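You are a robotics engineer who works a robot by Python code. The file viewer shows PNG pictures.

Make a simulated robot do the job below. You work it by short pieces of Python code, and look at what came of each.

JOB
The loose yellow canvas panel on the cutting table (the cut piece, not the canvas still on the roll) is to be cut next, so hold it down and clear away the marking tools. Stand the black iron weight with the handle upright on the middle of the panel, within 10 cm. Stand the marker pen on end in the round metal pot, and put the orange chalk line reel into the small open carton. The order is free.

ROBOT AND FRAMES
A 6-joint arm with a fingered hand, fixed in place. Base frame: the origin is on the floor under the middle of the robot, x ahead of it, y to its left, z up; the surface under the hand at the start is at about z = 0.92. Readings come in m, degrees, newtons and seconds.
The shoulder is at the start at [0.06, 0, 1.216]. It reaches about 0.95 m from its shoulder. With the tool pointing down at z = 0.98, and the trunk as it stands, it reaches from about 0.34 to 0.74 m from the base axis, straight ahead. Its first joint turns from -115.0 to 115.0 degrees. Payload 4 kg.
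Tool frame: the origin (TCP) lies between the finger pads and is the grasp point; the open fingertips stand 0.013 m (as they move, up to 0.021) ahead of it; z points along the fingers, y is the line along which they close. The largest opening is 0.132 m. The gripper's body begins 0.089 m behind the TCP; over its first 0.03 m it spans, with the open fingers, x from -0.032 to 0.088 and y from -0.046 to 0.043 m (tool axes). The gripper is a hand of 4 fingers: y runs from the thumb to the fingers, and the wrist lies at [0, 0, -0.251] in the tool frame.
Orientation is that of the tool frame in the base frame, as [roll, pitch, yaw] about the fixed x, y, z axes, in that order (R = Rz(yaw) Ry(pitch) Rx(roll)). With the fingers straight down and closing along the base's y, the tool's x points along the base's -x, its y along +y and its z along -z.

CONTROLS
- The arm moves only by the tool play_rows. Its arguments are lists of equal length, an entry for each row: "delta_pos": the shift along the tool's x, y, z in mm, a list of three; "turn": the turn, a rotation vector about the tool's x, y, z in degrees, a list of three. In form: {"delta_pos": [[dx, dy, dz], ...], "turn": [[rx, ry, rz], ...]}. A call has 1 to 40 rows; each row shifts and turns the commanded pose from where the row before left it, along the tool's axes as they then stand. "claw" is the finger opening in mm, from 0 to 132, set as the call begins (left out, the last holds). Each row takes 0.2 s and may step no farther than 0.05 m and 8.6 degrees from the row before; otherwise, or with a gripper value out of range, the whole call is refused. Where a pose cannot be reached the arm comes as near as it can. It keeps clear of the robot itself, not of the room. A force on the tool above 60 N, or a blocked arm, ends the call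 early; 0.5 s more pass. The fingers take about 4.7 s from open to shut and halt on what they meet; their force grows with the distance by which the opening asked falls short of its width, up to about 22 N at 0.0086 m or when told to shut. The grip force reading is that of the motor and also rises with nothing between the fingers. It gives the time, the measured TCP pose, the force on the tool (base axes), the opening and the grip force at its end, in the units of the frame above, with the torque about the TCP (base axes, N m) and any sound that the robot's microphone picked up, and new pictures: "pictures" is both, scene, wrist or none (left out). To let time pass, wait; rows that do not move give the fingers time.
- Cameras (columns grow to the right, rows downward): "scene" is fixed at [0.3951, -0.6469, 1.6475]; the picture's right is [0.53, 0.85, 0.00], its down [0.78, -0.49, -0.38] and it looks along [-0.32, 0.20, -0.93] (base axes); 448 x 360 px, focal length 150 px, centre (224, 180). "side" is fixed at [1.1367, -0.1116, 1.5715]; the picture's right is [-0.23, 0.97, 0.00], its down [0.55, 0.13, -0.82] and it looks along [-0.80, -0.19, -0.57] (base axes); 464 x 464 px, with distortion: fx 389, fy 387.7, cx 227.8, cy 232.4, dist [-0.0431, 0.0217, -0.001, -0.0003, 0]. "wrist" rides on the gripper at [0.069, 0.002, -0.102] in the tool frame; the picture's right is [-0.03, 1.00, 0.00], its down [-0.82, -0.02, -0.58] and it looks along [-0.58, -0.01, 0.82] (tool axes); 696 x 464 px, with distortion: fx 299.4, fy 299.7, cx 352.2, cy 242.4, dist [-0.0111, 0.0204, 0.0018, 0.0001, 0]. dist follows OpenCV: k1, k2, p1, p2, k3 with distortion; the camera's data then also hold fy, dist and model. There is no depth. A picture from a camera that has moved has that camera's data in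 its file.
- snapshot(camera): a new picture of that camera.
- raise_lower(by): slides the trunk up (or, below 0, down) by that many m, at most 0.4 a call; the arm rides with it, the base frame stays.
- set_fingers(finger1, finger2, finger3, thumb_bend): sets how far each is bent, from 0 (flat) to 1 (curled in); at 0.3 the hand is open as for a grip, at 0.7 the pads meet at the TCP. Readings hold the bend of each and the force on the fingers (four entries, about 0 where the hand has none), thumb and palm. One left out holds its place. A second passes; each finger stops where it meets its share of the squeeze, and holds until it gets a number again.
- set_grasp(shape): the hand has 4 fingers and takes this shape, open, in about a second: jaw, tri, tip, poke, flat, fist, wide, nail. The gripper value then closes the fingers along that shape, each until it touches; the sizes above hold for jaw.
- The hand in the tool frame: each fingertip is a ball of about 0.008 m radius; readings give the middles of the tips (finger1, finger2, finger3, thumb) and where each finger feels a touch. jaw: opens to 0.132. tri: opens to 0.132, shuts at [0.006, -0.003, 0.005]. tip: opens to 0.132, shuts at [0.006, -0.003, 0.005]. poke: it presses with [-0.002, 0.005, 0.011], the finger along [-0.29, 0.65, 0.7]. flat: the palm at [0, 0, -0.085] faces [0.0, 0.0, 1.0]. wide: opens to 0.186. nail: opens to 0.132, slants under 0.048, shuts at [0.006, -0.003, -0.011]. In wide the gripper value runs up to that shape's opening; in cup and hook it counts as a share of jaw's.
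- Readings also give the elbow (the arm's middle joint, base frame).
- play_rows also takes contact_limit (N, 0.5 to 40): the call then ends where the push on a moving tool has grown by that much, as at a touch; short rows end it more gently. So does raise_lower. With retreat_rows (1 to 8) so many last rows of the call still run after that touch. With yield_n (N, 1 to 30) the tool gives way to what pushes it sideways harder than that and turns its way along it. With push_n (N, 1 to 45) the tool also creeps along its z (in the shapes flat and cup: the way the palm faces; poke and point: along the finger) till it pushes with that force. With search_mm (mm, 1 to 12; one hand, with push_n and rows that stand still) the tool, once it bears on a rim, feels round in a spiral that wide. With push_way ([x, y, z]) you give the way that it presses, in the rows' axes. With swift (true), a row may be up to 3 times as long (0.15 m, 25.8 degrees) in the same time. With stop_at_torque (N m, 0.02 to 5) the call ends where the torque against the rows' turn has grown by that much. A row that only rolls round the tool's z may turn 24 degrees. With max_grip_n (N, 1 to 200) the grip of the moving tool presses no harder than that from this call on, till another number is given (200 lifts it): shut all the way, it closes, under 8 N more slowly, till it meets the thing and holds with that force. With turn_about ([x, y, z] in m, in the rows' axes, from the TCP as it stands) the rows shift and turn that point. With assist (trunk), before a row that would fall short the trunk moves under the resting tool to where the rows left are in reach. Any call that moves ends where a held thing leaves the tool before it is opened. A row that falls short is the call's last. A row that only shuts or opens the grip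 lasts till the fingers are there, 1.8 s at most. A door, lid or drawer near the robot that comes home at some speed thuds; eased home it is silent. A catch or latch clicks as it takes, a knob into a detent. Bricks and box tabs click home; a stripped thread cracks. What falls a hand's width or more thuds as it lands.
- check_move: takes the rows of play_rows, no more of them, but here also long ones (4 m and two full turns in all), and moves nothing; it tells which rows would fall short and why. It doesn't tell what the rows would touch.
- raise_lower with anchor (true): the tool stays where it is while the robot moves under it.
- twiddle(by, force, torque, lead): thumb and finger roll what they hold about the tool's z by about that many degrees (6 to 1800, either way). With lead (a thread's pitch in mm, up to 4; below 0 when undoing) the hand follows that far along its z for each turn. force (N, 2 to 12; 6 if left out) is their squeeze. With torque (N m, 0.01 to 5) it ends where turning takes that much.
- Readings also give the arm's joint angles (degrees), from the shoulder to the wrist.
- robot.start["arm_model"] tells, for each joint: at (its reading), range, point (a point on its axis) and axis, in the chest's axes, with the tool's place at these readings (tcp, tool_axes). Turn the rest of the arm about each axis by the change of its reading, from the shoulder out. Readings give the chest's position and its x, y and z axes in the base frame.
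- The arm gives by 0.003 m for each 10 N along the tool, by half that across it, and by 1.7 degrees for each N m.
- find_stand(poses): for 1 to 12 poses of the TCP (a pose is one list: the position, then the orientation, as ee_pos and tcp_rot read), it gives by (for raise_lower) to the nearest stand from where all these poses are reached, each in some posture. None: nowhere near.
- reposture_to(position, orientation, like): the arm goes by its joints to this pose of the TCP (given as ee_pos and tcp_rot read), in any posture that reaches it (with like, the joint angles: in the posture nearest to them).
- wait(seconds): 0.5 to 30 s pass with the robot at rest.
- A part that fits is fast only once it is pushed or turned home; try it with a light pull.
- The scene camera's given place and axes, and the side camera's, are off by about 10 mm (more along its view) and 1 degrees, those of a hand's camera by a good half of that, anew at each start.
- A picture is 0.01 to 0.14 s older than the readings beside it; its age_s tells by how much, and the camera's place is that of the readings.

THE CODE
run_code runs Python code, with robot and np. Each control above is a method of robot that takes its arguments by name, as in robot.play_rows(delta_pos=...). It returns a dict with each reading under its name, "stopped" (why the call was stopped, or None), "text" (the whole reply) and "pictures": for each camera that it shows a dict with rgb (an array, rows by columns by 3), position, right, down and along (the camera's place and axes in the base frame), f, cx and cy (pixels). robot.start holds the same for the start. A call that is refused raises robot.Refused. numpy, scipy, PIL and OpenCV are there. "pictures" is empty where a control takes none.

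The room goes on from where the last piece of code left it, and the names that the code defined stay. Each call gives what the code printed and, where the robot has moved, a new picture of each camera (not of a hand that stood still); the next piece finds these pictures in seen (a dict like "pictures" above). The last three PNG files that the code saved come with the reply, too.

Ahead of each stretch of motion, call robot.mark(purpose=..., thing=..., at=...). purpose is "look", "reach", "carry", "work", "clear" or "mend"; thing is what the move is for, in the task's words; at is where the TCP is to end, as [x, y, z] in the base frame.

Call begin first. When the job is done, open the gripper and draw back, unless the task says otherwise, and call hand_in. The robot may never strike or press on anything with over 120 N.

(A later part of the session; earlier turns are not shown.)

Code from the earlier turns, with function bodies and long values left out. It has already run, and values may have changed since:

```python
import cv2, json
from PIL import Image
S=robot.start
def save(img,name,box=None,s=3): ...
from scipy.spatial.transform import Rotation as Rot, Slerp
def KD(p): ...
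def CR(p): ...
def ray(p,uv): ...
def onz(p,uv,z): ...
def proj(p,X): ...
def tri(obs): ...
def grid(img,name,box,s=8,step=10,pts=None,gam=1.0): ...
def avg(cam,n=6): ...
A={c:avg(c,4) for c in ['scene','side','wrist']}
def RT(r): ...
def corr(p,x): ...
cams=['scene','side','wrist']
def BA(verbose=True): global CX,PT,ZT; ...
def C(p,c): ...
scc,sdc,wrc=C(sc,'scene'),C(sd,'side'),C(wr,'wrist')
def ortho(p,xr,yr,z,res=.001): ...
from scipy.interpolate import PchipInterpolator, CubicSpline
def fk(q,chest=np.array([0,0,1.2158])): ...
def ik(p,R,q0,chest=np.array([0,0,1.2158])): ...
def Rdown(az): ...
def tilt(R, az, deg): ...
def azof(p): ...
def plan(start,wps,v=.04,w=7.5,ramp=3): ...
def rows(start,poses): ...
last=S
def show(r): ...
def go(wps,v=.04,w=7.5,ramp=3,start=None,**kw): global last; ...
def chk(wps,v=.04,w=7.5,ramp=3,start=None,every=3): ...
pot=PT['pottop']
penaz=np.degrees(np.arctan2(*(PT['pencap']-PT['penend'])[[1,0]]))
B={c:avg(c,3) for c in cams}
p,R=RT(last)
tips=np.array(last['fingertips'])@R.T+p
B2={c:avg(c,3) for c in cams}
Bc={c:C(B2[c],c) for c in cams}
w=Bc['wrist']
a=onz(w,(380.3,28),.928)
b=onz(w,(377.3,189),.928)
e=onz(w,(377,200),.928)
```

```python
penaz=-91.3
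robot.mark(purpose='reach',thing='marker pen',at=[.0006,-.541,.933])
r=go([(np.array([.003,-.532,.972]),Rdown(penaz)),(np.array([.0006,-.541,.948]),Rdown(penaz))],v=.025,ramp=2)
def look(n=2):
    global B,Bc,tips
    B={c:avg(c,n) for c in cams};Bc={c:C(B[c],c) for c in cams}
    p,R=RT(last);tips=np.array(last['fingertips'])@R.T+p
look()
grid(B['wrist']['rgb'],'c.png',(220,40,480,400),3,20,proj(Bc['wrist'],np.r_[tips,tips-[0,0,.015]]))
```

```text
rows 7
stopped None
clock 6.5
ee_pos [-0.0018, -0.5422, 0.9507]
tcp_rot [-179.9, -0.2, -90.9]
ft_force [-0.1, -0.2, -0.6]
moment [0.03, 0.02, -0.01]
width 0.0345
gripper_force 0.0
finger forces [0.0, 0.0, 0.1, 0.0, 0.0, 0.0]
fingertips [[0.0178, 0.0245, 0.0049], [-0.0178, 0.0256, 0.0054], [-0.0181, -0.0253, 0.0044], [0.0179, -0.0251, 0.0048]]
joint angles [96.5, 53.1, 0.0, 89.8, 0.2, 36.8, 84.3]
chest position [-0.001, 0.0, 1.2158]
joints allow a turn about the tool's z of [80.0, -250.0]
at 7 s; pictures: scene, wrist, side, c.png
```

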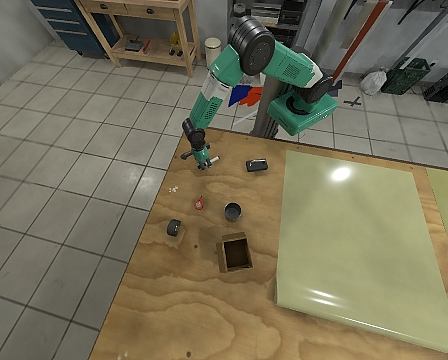

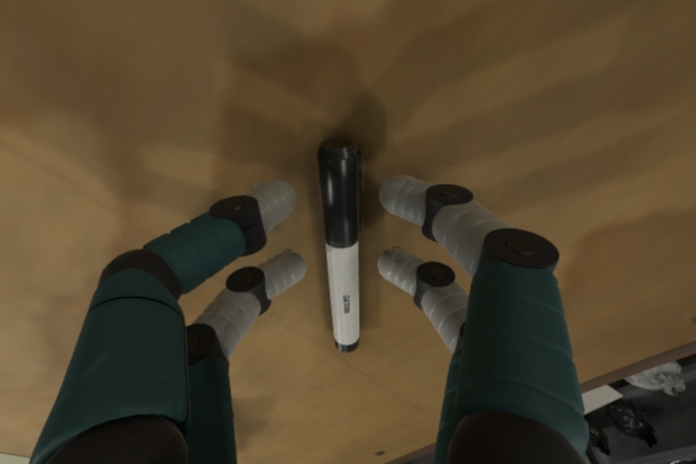

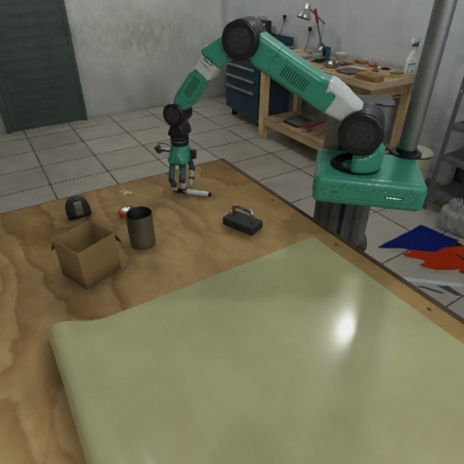

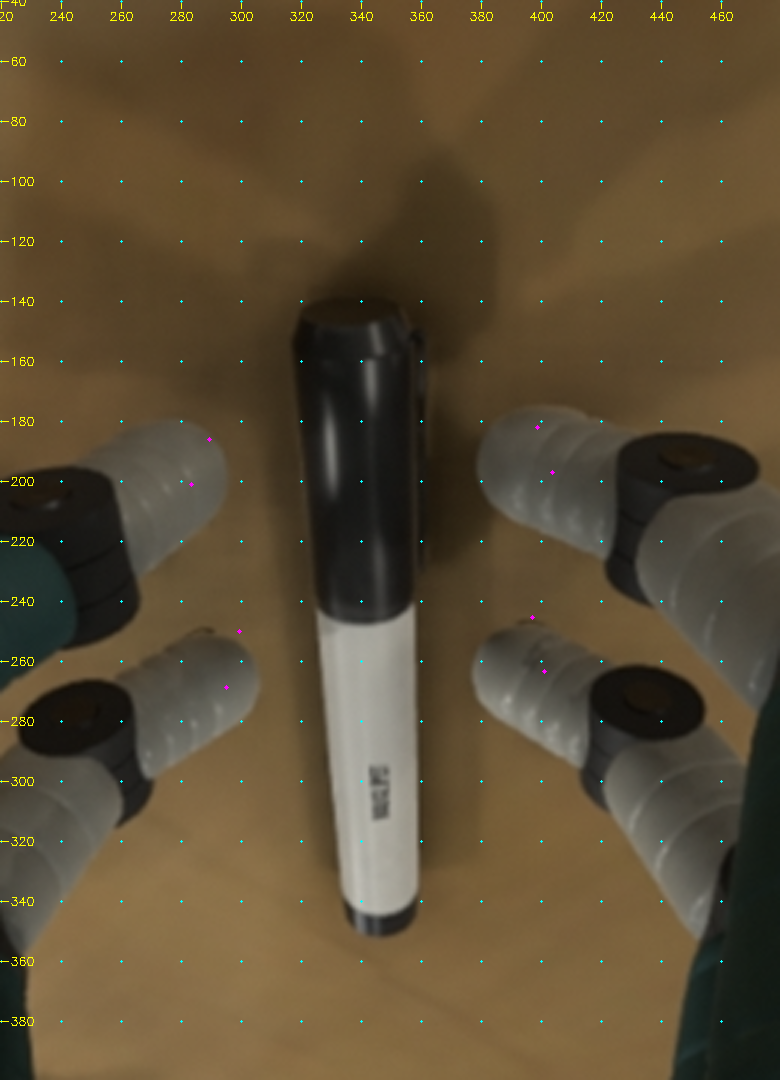

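```python
s=robot.snapshot(camera='wrist');print(s['text']);print(s['pictures']['wrist']['position'])
# tool pose from the wrist camera's pose
p0,R0=RT(S);w0=S['pictures']['wrist']
print('cam in tool',R0.T@(w0['position']-p0),R0.T@(A['wrist']['position']-p0))
p,R=RT(last);print(R.T@(B['wrist']['position']-p))
last=robot.play_rows(delta_pos=[[0,0,5]]*2+[[0,0,3]]*2+[[0,0,1.5]]*4,turn=[[0,0,0]]*8,contact_limit=3);show(last)
```

```text
taken
[-0.0035 -0.6118  1.053 ]
cam in tool [ 0.0693  0.003  -0.1013] [ 0.0693  0.003  -0.1013]
[ 0.07    0.0004 -0.1021]
stopped stopped in row 7: the force on the tool changed by as much as was asked; the commanded pose now lies on the row's line, as far along as the tool got
clock 8.5
ee_pos [-0.0017, -0.5403, 0.9334]
tcp_rot [-179.9, -0.3, -90.9]
ft_force [0.4, 0.5, 0.2]
moment [0.03, -0.02, 0.01]
width 0.0347
gripper_force 0.1
finger forces [0.1, 0.6, 0.3, 0.1, 0.1, 0.0]
fingertips [[0.0178, 0.0245, 0.0049], [-0.0178, 0.0256, 0.0054], [-0.0181, -0.0253, 0.0044], [0.0179, -0.0251, 0.0048]]
joint angles [96.5, 54.7, 0.0, 90.3, 0.2, 34.7, 84.3]
chest position [-0.0009, 0.0002, 1.2158]
touch [None, [-0.0213, 0.0238, 0.0144], [-0.0233, -0.0252, 0.0154], None]
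joints allow a turn about the tool's z of [80.0, -250.0]
stopped in row 7 the force on the tool changed by as much as was asked; the commanded pose now lies on the row's line, as far along as the tool got
at 8 s; pictures: scene, wrist, side
```

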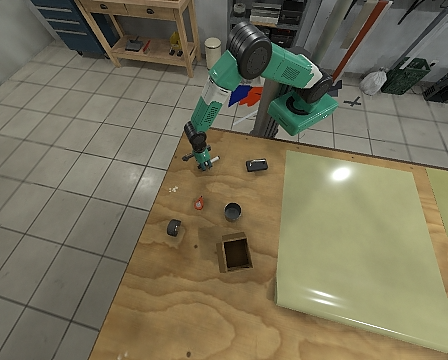

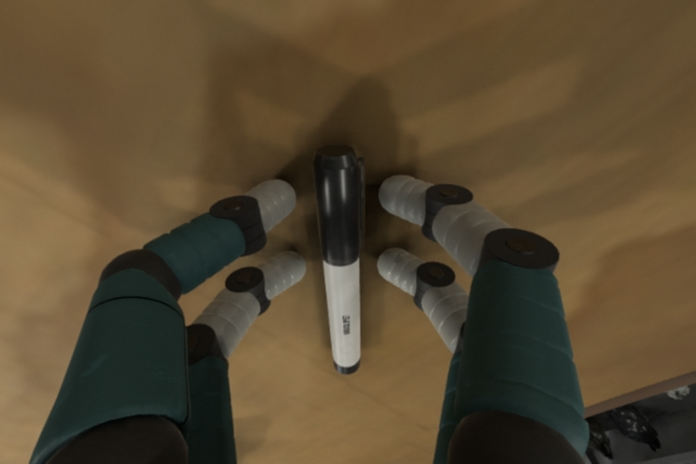

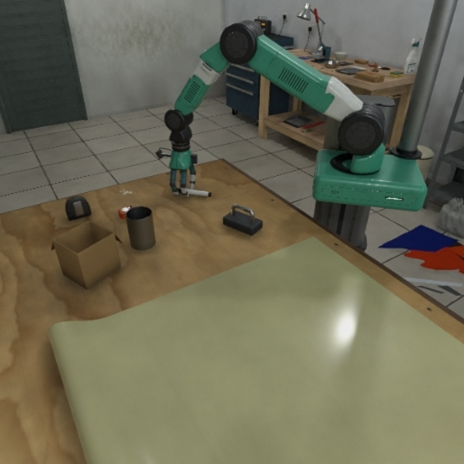

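```python
Z=lambda n:dict(delta_pos=[[0,0,0]]*n,turn=[[0,0,0]]*n)
last=robot.play_rows(**Z(2),claw=0,max_grip_n=12);show(last)
```

```text
stopped None
clock 10.2
ee_pos [-0.0017, -0.5403, 0.9334]
tcp_rot [-179.9, -0.2, -90.9]
ft_force [0.2, -0.4, 0.9]
moment [0.01, -0.02, 0.03]
width 0.0157
gripper_force 12.2
finger forces [10.3, 11.0, 10.0, 0.0, 11.2, 0.0]
fingertips [[0.0177, 0.0156, 0.0047], [-0.019, 0.0135, 0.0043], [-0.0179, -0.014, 0.0044], [0.0181, -0.0151, 0.0058]]
joint angles [96.5, 54.7, 0.0, 90.3, 0.2, 34.7, 84.3]
chest position [-0.0009, 0.0001, 1.2158]
mean force [0.14, -0.22, 0.6]
touch [[0.0182, 0.0098, 0.003], [-0.0188, 0.0079, 0.0045], [-0.0183, -0.009, 0.0053], [0.019, -0.0102, 0.0046]]
joints allow a turn about the tool's z of [80.0, -250.0]
at 10 s; pictures: scene, wrist, side
```

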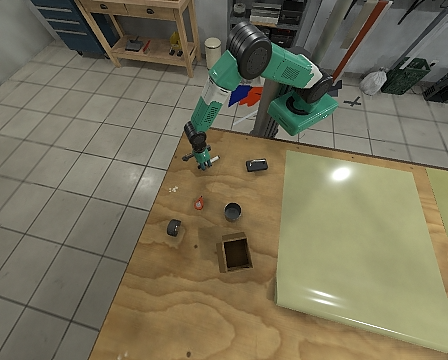

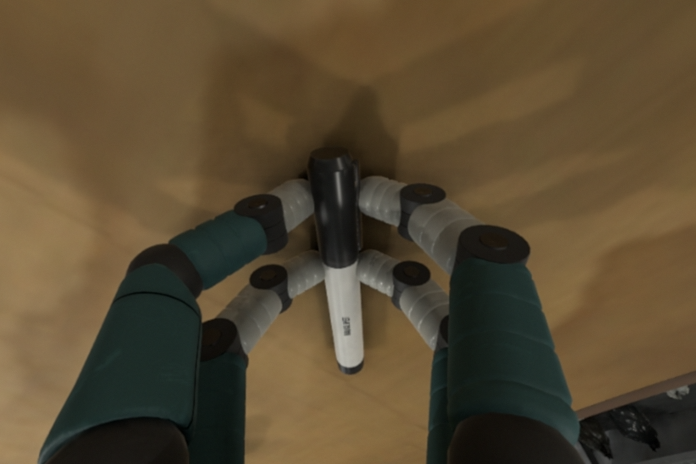

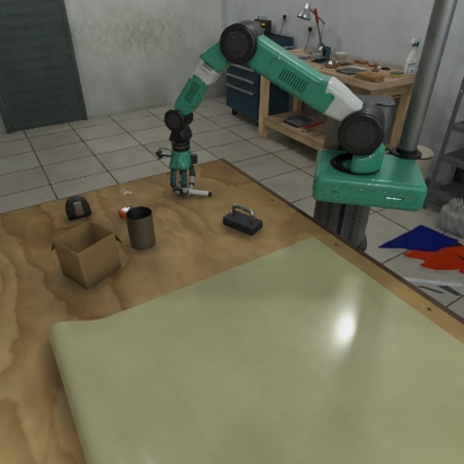

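```python
az=azof(pot);u=np.array([np.cos(np.radians(az)),np.sin(np.radians(az)),0])
Rp=tilt(Rdown(az),az,79)
pb=np.array([-.100,0,.005])
bot=np.r_[pot[:2],0]-.006*u
Th=bot+[0,0,1.045]-Rp@pb;print(Th)
p,R=RT(last)
wps=[(p+[0,0,.035],R),(np.array([.14,-.56,1.11]),tilt(Rdown(-80),-80,42)),(Th,Rp)]
chk(wps,v=.035,w=6)
print([ (a+Bm@pb).round(3).tolist() for a,Bm in plan(RT(last),wps,.035,6)])
```

```text
[ 0.3132 -0.5653  1.1441]
0 [-0.0017 -0.5403  0.942 ] [96. 54.  0. 90.  0. 36. 84.] 0.0 wrist [-0.002 -0.539  1.193]
3 [ 0.0082 -0.5421  1.0069] [96. 44.  0. 99.  4. 29. 79.] 0.0 wrist [ 0.004 -0.504  1.255]
6 [ 0.0695 -0.5522  1.0724] [ 91.  33.   0. 113.  22.  10.  63.] 0.0 wrist [ 0.054 -0.444  1.298]
9 [ 0.1442 -0.5602  1.1115] [ 83.  28.   0. 122. 164.  14. -77.] 5.6 wrist [ 0.113 -0.392  1.295]
10 [ 0.1673 -0.5614  1.1193] [ 82.  29.   0. 125. 164.  22. -78.] 9.6 wrist [ 0.125 -0.378  1.285]
11 [ 0.1915 -0.5625  1.1265] [ 81.  29.   0. 127. 164.  30. -78.] 14.0 wrist [ 0.138 -0.366  1.274]
12 [ 0.2169 -0.5635  1.1329] [ 79.  31.   0. 128. 164.  39. -79.] 18.6 wrist [ 0.152 -0.357  1.26 ]
13 [ 0.2433 -0.5643  1.1381] [ 78.  33.   0. 129. 164.  47. -81.] 23.3 wrist [ 0.168 -0.349  1.243]
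14 [ 0.2706 -0.5649  1.1418] [ 76.  36.   0. 129. 164.  56. -82.] 27.9 wrist [ 0.185 -0.344  1.225]
15 [ 0.2916 -0.5652  1.1435] [ 74.  38.   0. 129. 164.  62. -84.] 31.2 wrist [ 0.198 -0.342  1.209]
16 [ 0.3059 -0.5653  1.144 ] [ 73.  40.   0. 128. 164.  66. -85.] 33.2 wrist [ 0.208 -0.341  1.198]
17 [ 0.3132 -0.5653  1.1441] [ 73.  41.   0. 128. 164.  68. -85.] 34.2 wrist [ 0.212 -0.34   1.192]
would fall short: row 9, 10, 11, 12, 13, 16 (row 9: the arm can't take that pose from this posture; short by 0.026 m and 5.0 degrees; another posture of the arm reaches the last pose; with assist the robot looks for a place from which the rows are in reach)
fingertips at the last pose, as now bent (base frame): [[0.304, -0.58, 1.162], [0.302, -0.572, 1.126], [0.327, -0.562, 1.126], [0.331, -0.568, 1.162]]
[[-0.0, -0.44, 0.937], [-0.0, -0.44, 0.954], [-0.0, -0.441, 0.971], [0.006, -0.444, 0.987], [0.02, -0.449, 1.001], [0.039, -0.457, 1.014], [0.061, -0.465, 1.024], [0.086, -0.474, 1.032], [0.11, -0.483, 1.037], [0.132, -0.492, 1.04], [0.155, -0.5, 1.041], [0.179, -0.509, 1.043], [0.205, -0.519, 1.044], [0.233, -0.528, 1.045], [0.262, -0.538, 1.046], [0.284, -0.545, 1.046], [0.3, -0.55, 1.045], [0.307, -0.552, 1.045]]
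at 10 s; pictures: scene, wrist, side
```

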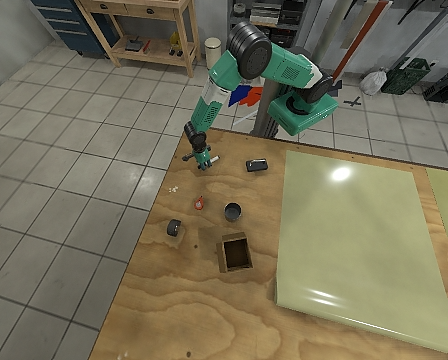

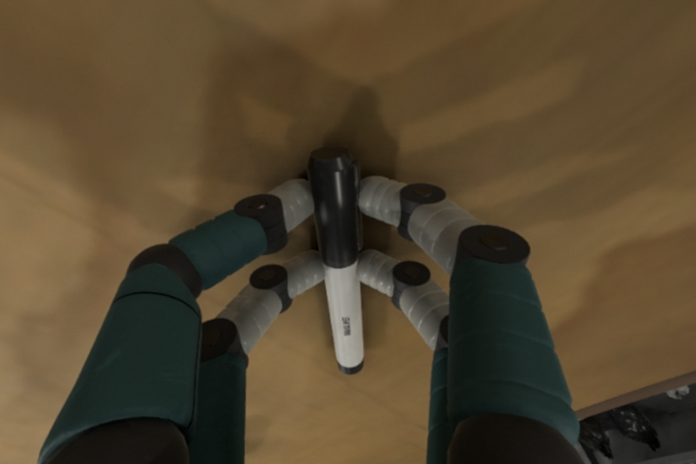

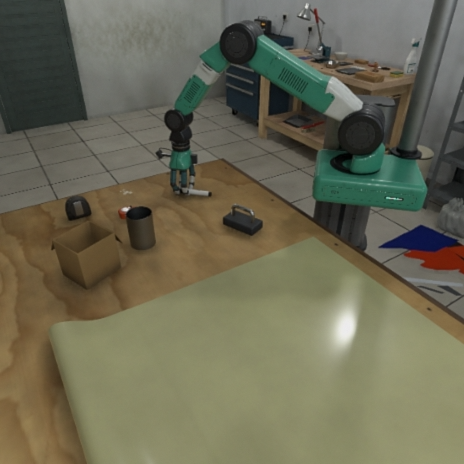

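```python
def cyl(p,R):
    az=azof(p);u=np.array([np.cos(np.radians(az)),np.sin(np.radians(az)),0])
    t=np.degrees(np.arctan2(R[:,2]@u,-R[2,2]));R2=tilt(R,az,-t);ro=(np.degrees(np.arctan2(R2[1,0],R2[0,0]))-az+180)%360-180
    res=Rot.from_matrix(tilt(Rdown(az+ro),az,t).T@R).as_rotvec()
    return np.r_[az,np.hypot(p[0]-.06,p[1]),p[2],t,ro,res]
def uncyl(c):
    a=np.radians(c[0]);return np.array([.06+c[1]*np.cos(a),c[1]*np.sin(a),c[2]]),tilt(Rdown(c[0]+c[4]),c[0],c[3])@Rot.from_rotvec(c[5:]).as_matrix()
def plan(start,wps,v=.04,w=7.5,ramp=3):
    W=[start]+list(wps);Ps=np.array([a for a,b in W],float);Rs=Rot.from_matrix([b for a,b in W])
    d=[max(np.linalg.norm(Ps[i+1]-Ps[i])/v,np.degrees((Rs[i+1]*Rs[i].inv()).magnitude())/w,1e-3) for i in range(len(W)-1)]
    t=np.r_[0,np.cumsum(d)];f=PchipInterpolator(t,np.array([cyl(np.array(a),b) for a,b in W]))
    tt=np.linspace(0,t[-1],300);L=[uncyl(c) for c in f(tt)];pp=np.array([a for a,b in L]);rr=Rot.from_matrix([b for a,b in L])
    c=np.r_[0,np.cumsum(np.maximum(np.maximum(np.linalg.norm(np.diff(pp,axis=0),axis=1)/v,np.degrees((rr[1:]*rr[:-1].inv()).magnitude())/w),1e-9))]
    n=1
    while True:
        k=np.arange(n);sp=np.minimum(1,np.minimum((k+1)/(ramp+1),(n-k)/(ramp+1)))
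        if sp.sum()>=c[-1]:break
        n+=1
    ts=np.clip(np.interp(np.cumsum(sp)/sp.sum()*c[-1],c,tt),0,t[-1])
    return [uncyl(f(x)) for x in ts]
def PP(p,t,ro=0):
    p=np.array(p,float);a=azof(p);return p,tilt(Rdown(a+ro),a,t)
wps=[(p+[0,0,.035],R),PP([.14,-.565,1.11],42),PP(Th,79)]
chk(wps,v=.035,w=6,every=1)
```

```text
0 [-0.0017 -0.5403  0.9419] [96. 54.  0. 90.  0. 36. 84.] 0.0 wrist [-0.002 -0.539  1.193]
1 [-0.0017 -0.5403  0.9589] [96. 52.  0. 90.  0. 37. 84.] 0.0 wrist [-0.002 -0.539  1.21 ]
2 [-0.     -0.5408  0.9842] [96. 49.  0. 91.  0. 39. 84.] 0.0 wrist [-0.    -0.538  1.235]
3 [ 0.0127 -0.5443  1.0153] [95. 45.  0. 94.  0. 36. 85.] 0.0 wrist [ 0.014 -0.523  1.265]
4 [ 0.0309 -0.5488  1.0392] [93. 40.  0. 99.  0. 30. 86.] 0.0 wrist [ 0.033 -0.503  1.286]
5 [ 0.0494 -0.5529  1.0571] [ 91.  37.   0. 104.   0.  23.  87.] 0.0 wrist [ 0.051 -0.482  1.298]
6 [ 0.0684 -0.5564  1.0719] [ 89.  34.   0. 108.   0.  16.  88.] 0.0 wrist [ 0.067 -0.462  1.305]
7 [ 0.0877 -0.5594  1.0847] [ 87.  32.   0. 112.  -0.   8.  89.] 0.0 wrist [ 0.082 -0.443  1.307]
8 [ 0.1076 -0.5619  1.0957] [ 85.  30.   0. 116.  -6.   0.  95.] 0.0 wrist [ 0.096 -0.424  1.305]
9 [ 0.128  -0.564   1.1053] [ 83.  29.   0. 120.   1.  -8.  89.] 0.0 wrist [ 0.109 -0.408  1.301]
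10 [ 0.1494 -0.5657  1.1133] [ 81.  29.   0. 123.   0. -16.  90.] 0.0 wrist [ 0.122 -0.392  1.293]
11 [ 0.1717 -0.5673  1.1207] [ 79.  29.   0. 125.   0. -24.  90.] 0.0 wrist [ 0.135 -0.379  1.283]
12 [ 0.1951 -0.5686  1.1275] [ 77.  30.   0. 127.   0. -32.  90.] 0.0 wrist [ 0.148 -0.368  1.271]
13 [ 0.2196 -0.5693  1.1335] [ 74.  32.   0. 129.   0. -41.  90.] 0.0 wrist [ 0.161 -0.359  1.257]
14 [ 0.245  -0.5693  1.1384] [ 72.  34.   0. 130.   0. -49.  90.] 0.0 wrist [ 0.174 -0.352  1.241]
15 [ 0.2716 -0.5685  1.142 ] [ 69.  37.   0. 130.   0. -58.  90.] 0.0 wrist [ 0.189 -0.346  1.223]
16 [ 0.2921 -0.5672  1.1436] [ 68.  39.   0. 130.   0. -64.  90.] 0.0 wrist [ 0.2   -0.343  1.208]
17 [ 0.3061 -0.566   1.1441] [ 66.  41.   0. 129.   0. -68.  90.] 0.0 wrist [ 0.208 -0.341  1.198]
18 [ 0.3132 -0.5653  1.1441] [ 66.  42.   0. 129.   0. -70.  90.] 0.0 wrist [ 0.212 -0.34   1.192]
every row is in reach
fingertips at the last pose, as now bent (base frame): [[0.304, -0.58, 1.162], [0.302, -0.572, 1.127], [0.327, -0.562, 1.126], [0.331, -0.567, 1.162]]
at 10 s; pictures: scene, wrist, side
```

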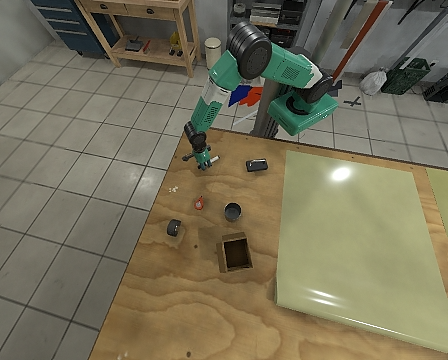

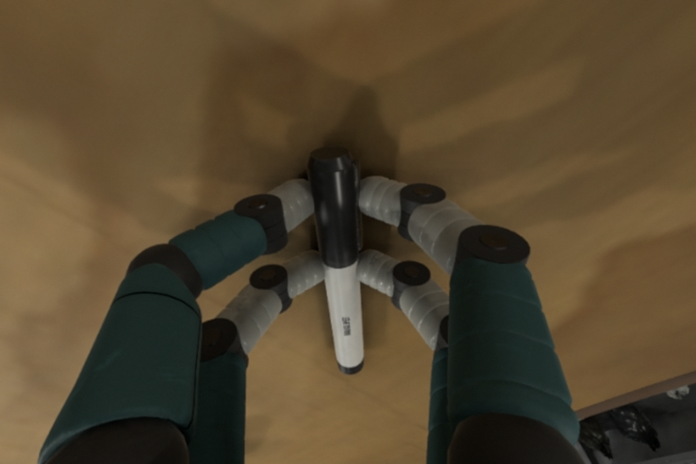

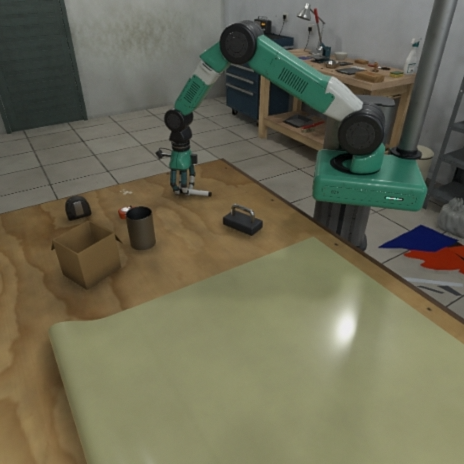

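```python
def minj5(wps,**k):
    q=last['joint angles'];m=[]
    for a,Bm in plan(RT(last),wps,**k):
        q,e=ik(a,Bm,q);m.append((abs(q[5]),abs(q[4]),e))
    m=np.array(m);return m[:,0].min(),m[:,1].max(),m[:,2].max()
opts=[(minj5(wps,v=v,w=w),v,w) for v in (.03,.035) for w in (5.6,6,6.5)];print(opts)
_,v,w=max(opts)
txt=robot.check_move(**rows(RT(last),plan(RT(last),wps,v,w)))['text'];print(txt)
if txt.startswith('every row'):
    robot.mark(purpose='carry',thing='marker pen',at=[float(Th[0]),float(Th[1]),1.05])
    r=go(wps,v=v,w=w)
    look();p,R=RT(last)
    circ=lambda c,r:np.array([c+[r*np.cos(a),r*np.sin(a),0] for a in np.linspace(0,2*np.pi,16,endpoint=False)])
    pts=np.r_[circ(pot,.034),[p+R@pb]]
    grid(B['wrist']['rgb'],'a.png',(220,130,480,464),3,20,proj(Bc['wrist'],pts))
    grid(B['side']['rgb'],'b.png',(90,130,250,260),6,10,proj(Bc['side'],pts))
    grid(B['scene']['rgb'],'c.png',(200,160,280,240),10,10,proj(Bc['scene'],pts))
```

```text
[((np.float64(2.756078415912594), np.float64(0.2902514980161285), np.float64(5.882288225635833e-12)), 0.03, 5.6), ((np.float64(2.0726654642086166), np.float64(0.5153611355298227), np.float64(8.168926259004678e-12)), 0.03, 6), ((np.float64(1.0483923693246378), np.float64(0.6912238183032721), np.float64(8.006024191452107e-12)), 0.03, 6.5), ((np.float64(3.383218138359814), np.float64(0.3571687794200248), np.float64(1.4907955022568817e-11)), 0.035, 5.6), ((np.float64(0.46728803075760134), np.float64(1.8783104929217476), np.float64(9.766665900742752e-12)), 0.035, 6), ((np.float64(2.8080991775514286), np.float64(0.263488329221297), np.float64(7.256727464756897e-12)), 0.035, 6.5)]
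every row is in reach
fingertips at the last pose, as now bent (base frame): [[0.304, -0.58, 1.162], [0.302, -0.572, 1.127], [0.327, -0.562, 1.126], [0.331, -0.567, 1.162]]
rows 20
stopped None
clock 14.7
ee_pos [0.3139, -0.5661, 1.1461]
tcp_rot [-179.4, -79.2, -66.8]
ft_force [-0.5, -1.3, -0.3]
moment [0.0, 0.02, -0.01]
width 0.0157
gripper_force 11.3
finger forces [10.5, 11.7, 10.7, 0.0, 9.9, 0.0]
fingertips [[0.0177, 0.0142, 0.0052], [-0.019, 0.0135, 0.0043], [-0.0179, -0.014, 0.0044], [0.0196, -0.0139, 0.0036]]
joint angles [65.5, 41.6, 0.0, 128.8, 0.7, -69.6, 90.0]
chest position [-0.0011, 0.0002, 1.2158]
touch [[0.0185, 0.01, 0.0021], [-0.0176, 0.0077, 0.0054], [-0.0177, -0.0092, 0.0055], [0.0186, -0.0089, 0.0033]]
joints allow a turn about the tool's z of [80.0, -260.0]
at 15 s; pictures: scene, wrist, side, a.png, b.png, c.png
```

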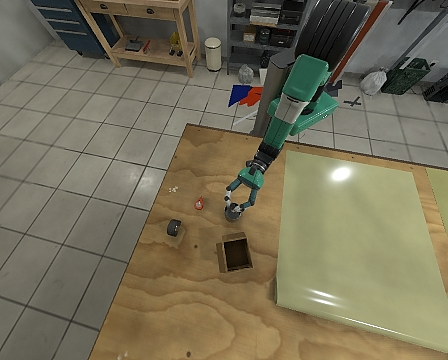

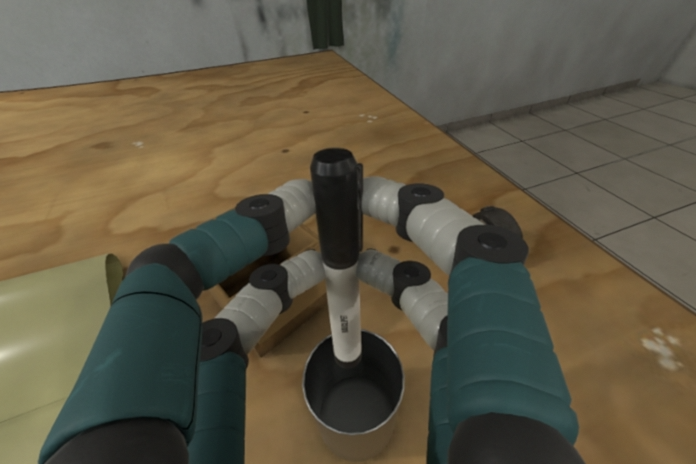

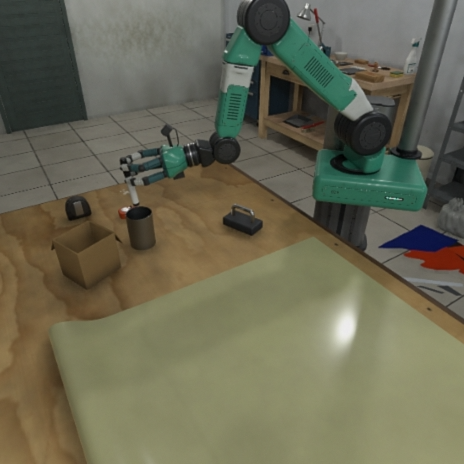

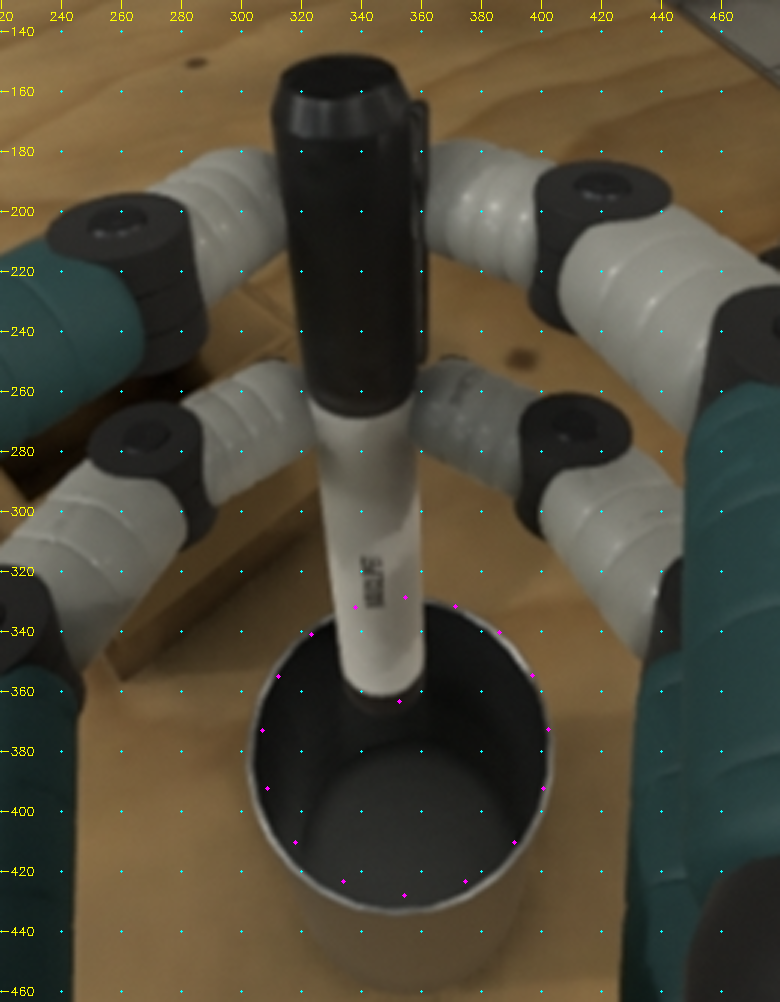

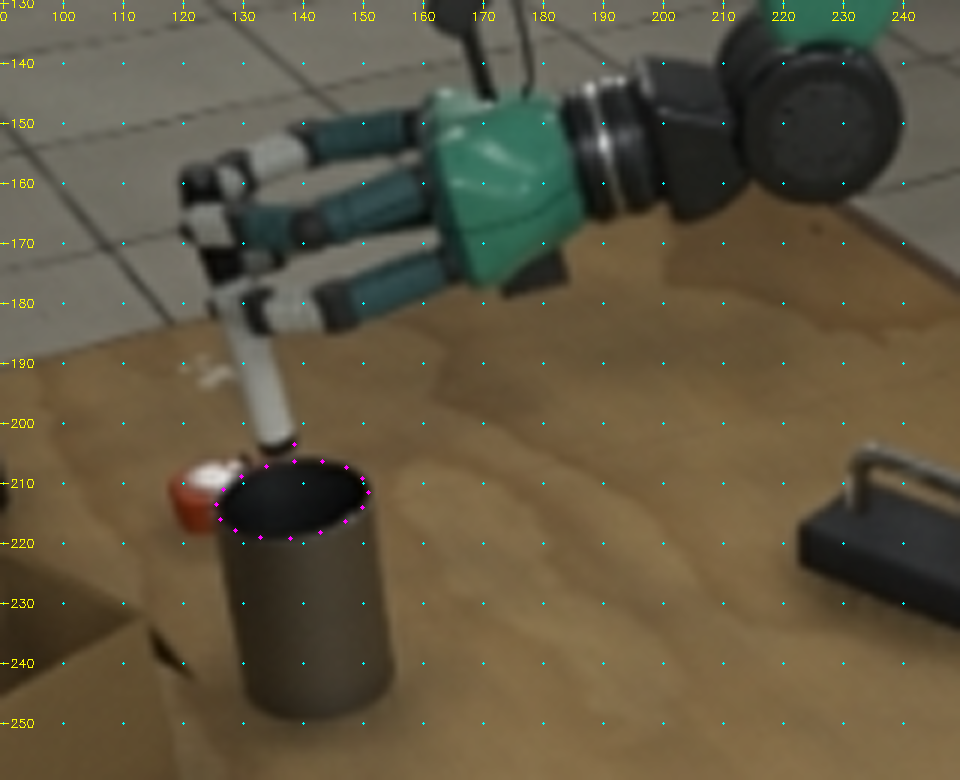

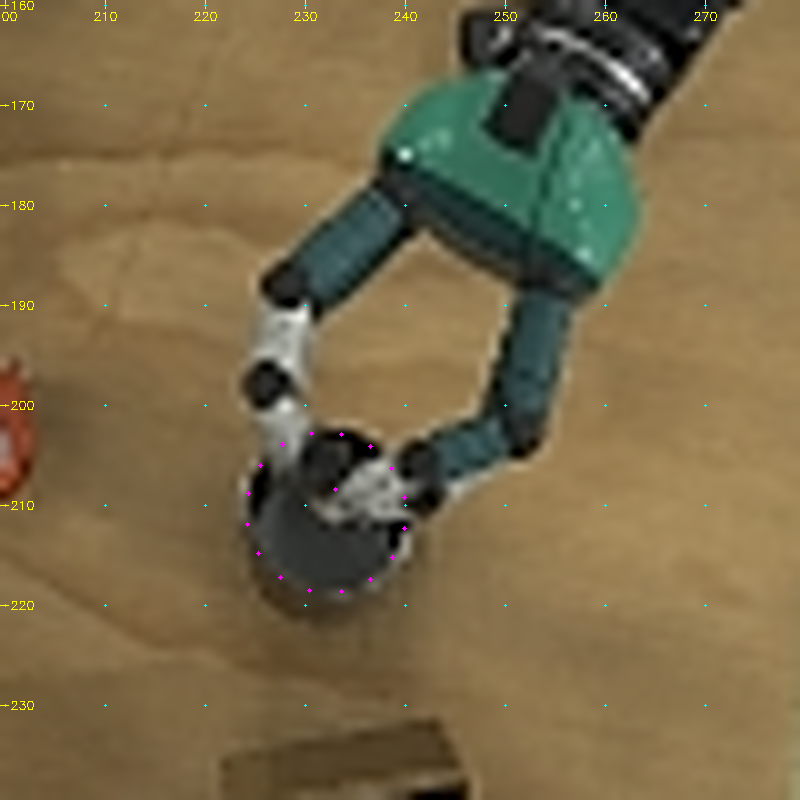

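```python
p,R=RT(last)
T=p-.007*u;T[2]=1.057
robot.mark(purpose='carry',thing='marker pen',at=T.round(4).tolist())
r=go([(T,R)],v=.016,ramp=3)
look();p,R=RT(last)
grid(B['side']['rgb'],'b.png',(90,150,280,260),6,10)
```

```text
rows 9
stopped None
clock 16.9
ee_pos [0.3109, -0.5603, 1.0544]
tcp_rot [-179.3, -79.1, -66.8]
ft_force [0.2, -0.5, 0.5]
moment [0.01, 0.01, -0.02]
width 0.0155
gripper_force 12.2
finger forces [9.9, 11.7, 10.4, 0.0, 9.6, 0.0]
fingertips [[0.0177, 0.0142, 0.0052], [-0.019, 0.0135, 0.0043], [-0.0179, -0.014, 0.0044], [0.0183, -0.0145, 0.0041]]
joint angles [65.8, 55.8, 0.0, 127.0, 0.3, -81.9, 90.1]
chest position [-0.0009, 0.0, 1.2158]
touch [[0.018, 0.01, 0.0019], [-0.0172, 0.0079, 0.0048], [-0.0173, -0.0097, 0.005], [0.0174, -0.009, 0.004]]
joints allow a turn about the tool's z of [80.0, -260.0]
at 17 s; pictures: scene, wrist, side, b.png
```

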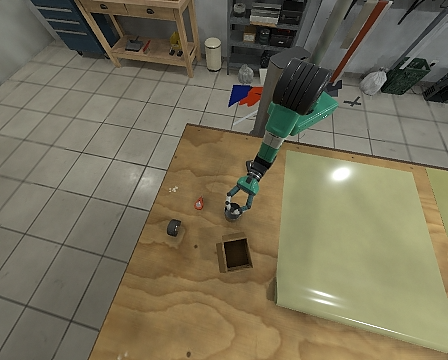

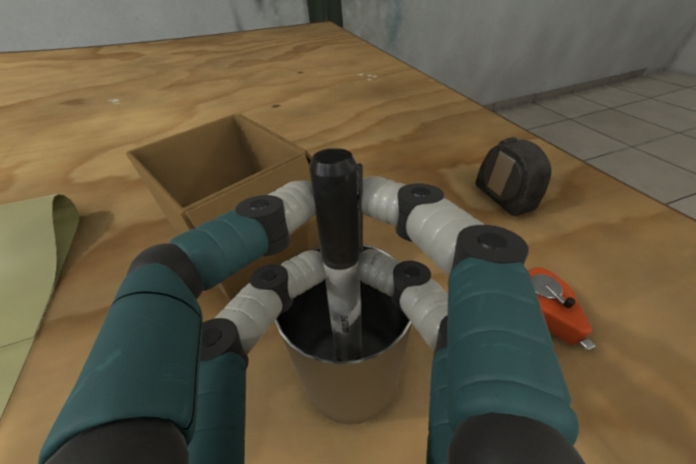

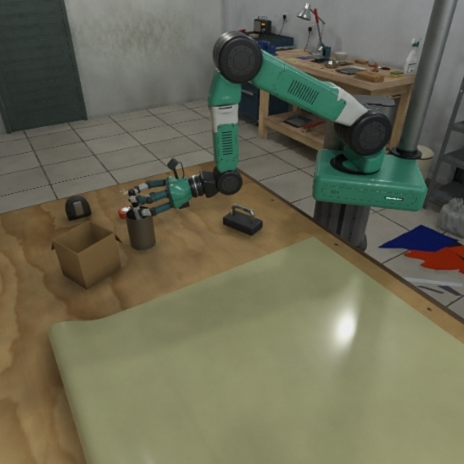

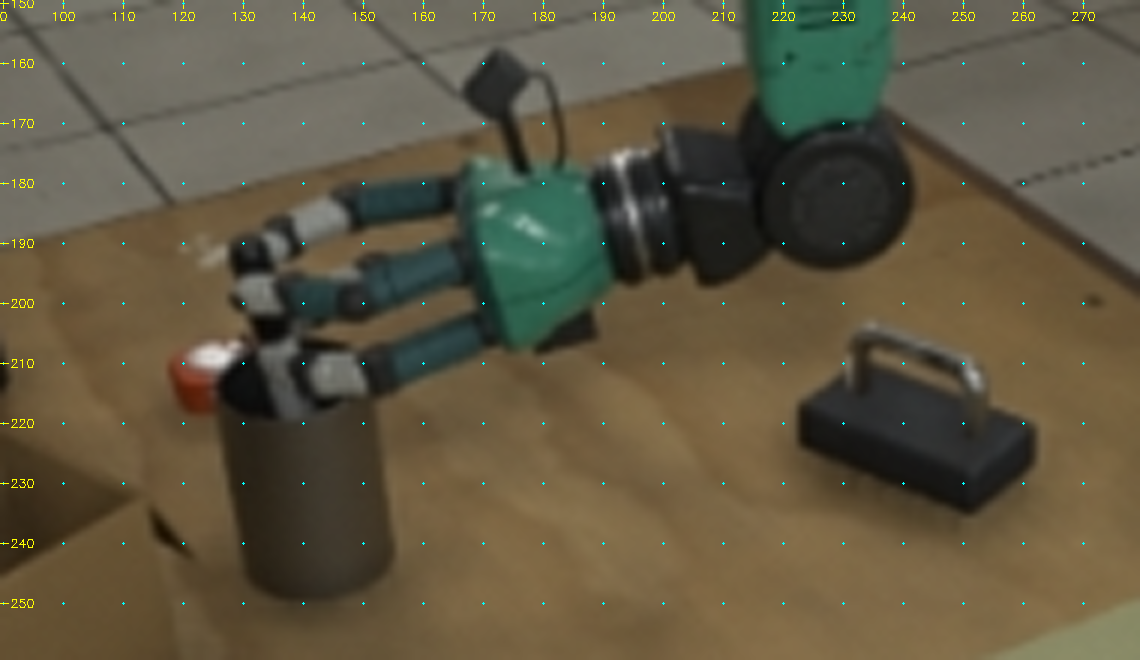

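```python
W_pot=dict(B['wrist'])
robot.mark(purpose='clear',thing='marker pen',at=list(last['ee_pos']))
last=robot.play_rows(**Z(2),claw=40);show(last)
look()
grid(B['side']['rgb'],'b.png',(90,150,280,260),6,10)
grid(W_pot['rgb'],'a.png',(500,240,620,370),7,10)
```

```text
stopped None
clock 18.3
ee_pos [0.3109, -0.5603, 1.0548]
tcp_rot [-179.4, -79.1, -66.8]
ft_force [0.0, -0.2, 0.2]
moment [-0.01, -0.04, -0.03]
width 0.0391
gripper_force 0.0
finger forces [0.1, 0.0, 0.1, 0.0, 0.0, 0.1]
fingertips [[0.018, 0.0289, 0.0049], [-0.0182, 0.029, 0.005], [-0.0178, -0.0275, 0.0054], [0.0177, -0.0277, 0.0064]]
joint angles [65.8, 55.7, 0.0, 127.0, 0.3, -81.9, 90.1]
chest position [-0.0009, 0.0001, 1.2158]
mean force [0.23, -0.11, 0.17]
joints allow a turn about the tool's z of [80.0, -260.0]
at 18 s; pictures: scene, wrist, side, b.png, a.png
```

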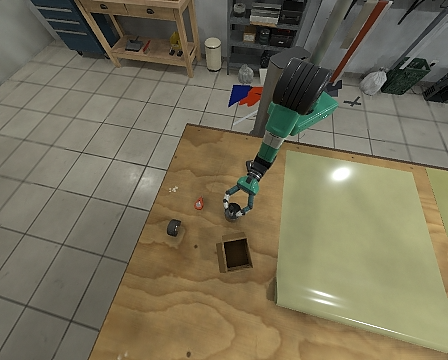

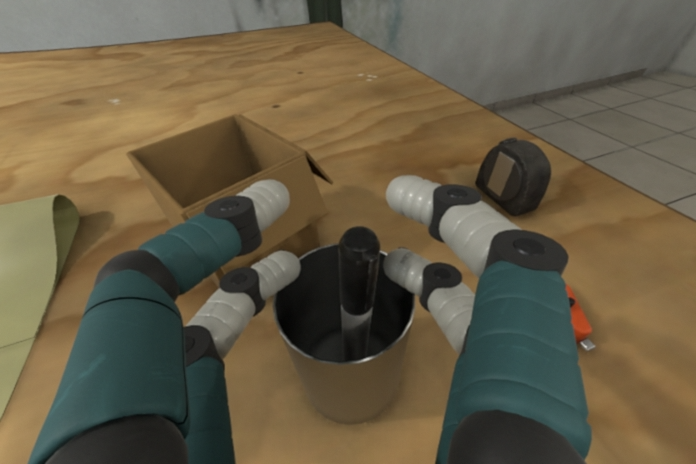

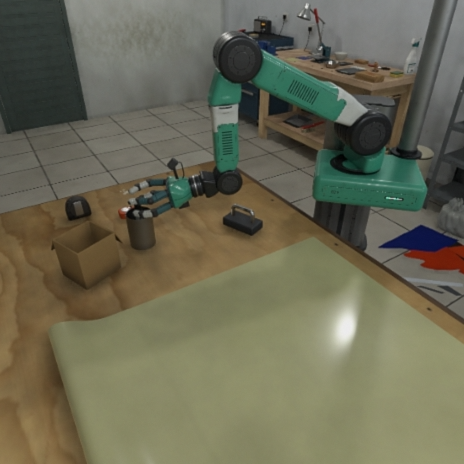

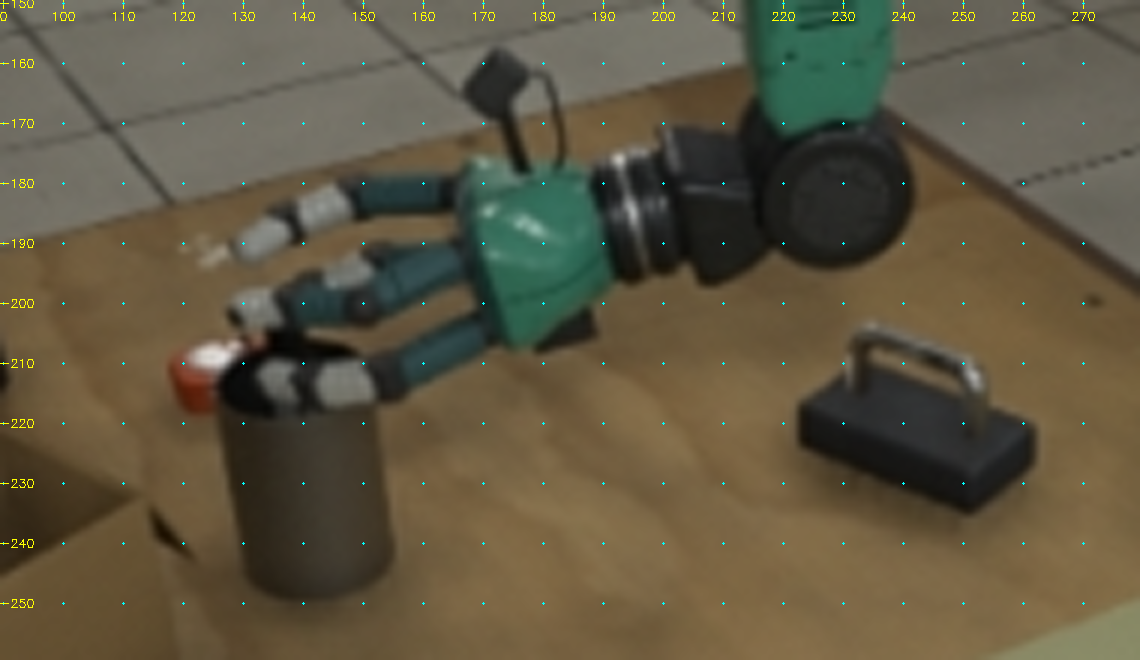

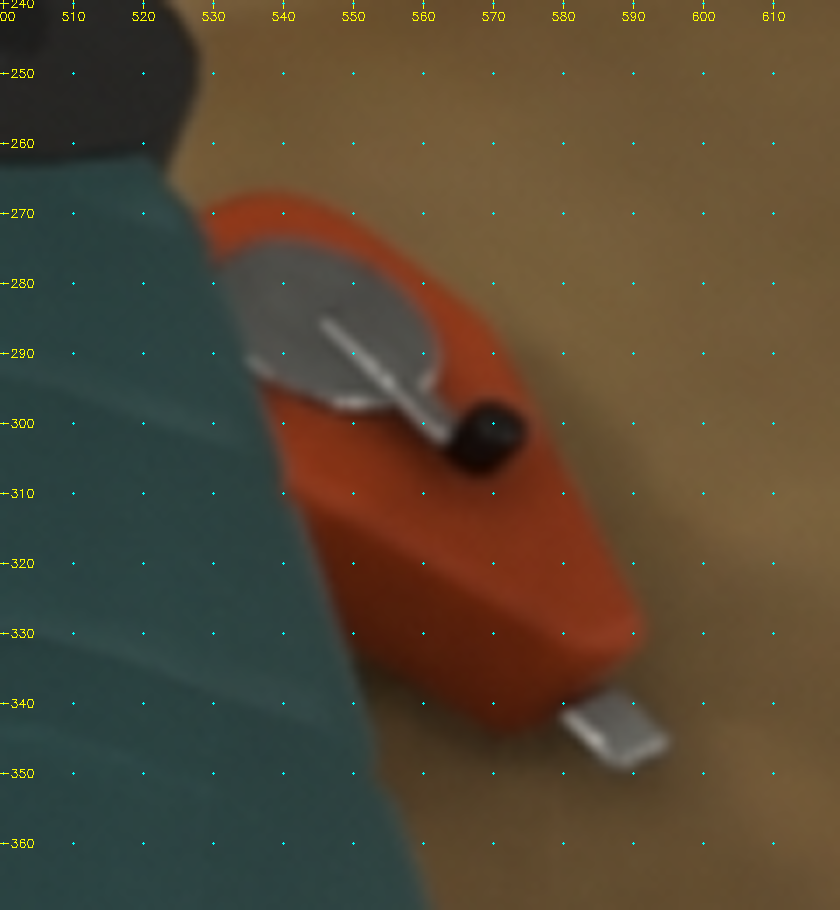

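```python
p,R=RT(last);w=Bc['wrist']
wt=dict(w);wt['position']=R0.T@(wrc['position']-p0);wt['right'],wt['down'],wt['along']=(R0.T@CR(wrc)).T
def onx(uv,x):
    o,d=ray(wt,uv);return o+d*(x-o[0])/d[0]
for name,L in dict(pen=[(420,192),(490,241),(260,203)],o34=[(449,191),(520,242),(234,204)],o39=[(455,193),(528,246),(230,206)],o132=[(543,198),(568,255),(123,210)]).items():
    print(name,[onx(uv,x) for uv,x in zip(L,(.028,.0295,.028))])
print('edges o34',onx((473,197),.028),onx((559,256),.0295),onx((209,211),.028),onx((102,268),.0295))
grid(B['wrist']['rgb'],'a.png',(110,100,350,300),5,10,proj(w,np.array([PT['box_'+k] for k in 'abcd'])))
Image.fromarray(np.hstack([ortho(q,(.12,.24),(-.73,-.61),.940,.0002) for q in (C(W_pot,'wrist'),wrc)])).save('b.png')
```

```text
pen [array([ 0.028 ,  0.0292, -0.0124]), array([ 0.0295,  0.0406, -0.0439]), array([ 0.028 , -0.0243, -0.0171])]
o34 [array([ 0.028 ,  0.0391, -0.0123]), array([ 0.0295,  0.0477, -0.0447]), array([ 0.028 , -0.0328, -0.0173])]
o39 [array([ 0.028 ,  0.0407, -0.0139]), array([ 0.0295,  0.0489, -0.0464]), array([ 0.028 , -0.0337, -0.0186])]
o132 [array([ 0.028 ,  0.0673, -0.0191]), array([ 0.0295,  0.0562, -0.0503]), array([ 0.028 , -0.0684, -0.0192])]
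edges o34 [ 0.028   0.0456 -0.0171] [ 0.0295  0.054  -0.0506] [ 0.028  -0.0395 -0.0215] [ 0.0295 -0.0531 -0.0505]
at 18 s; pictures: a.png, b.png
```

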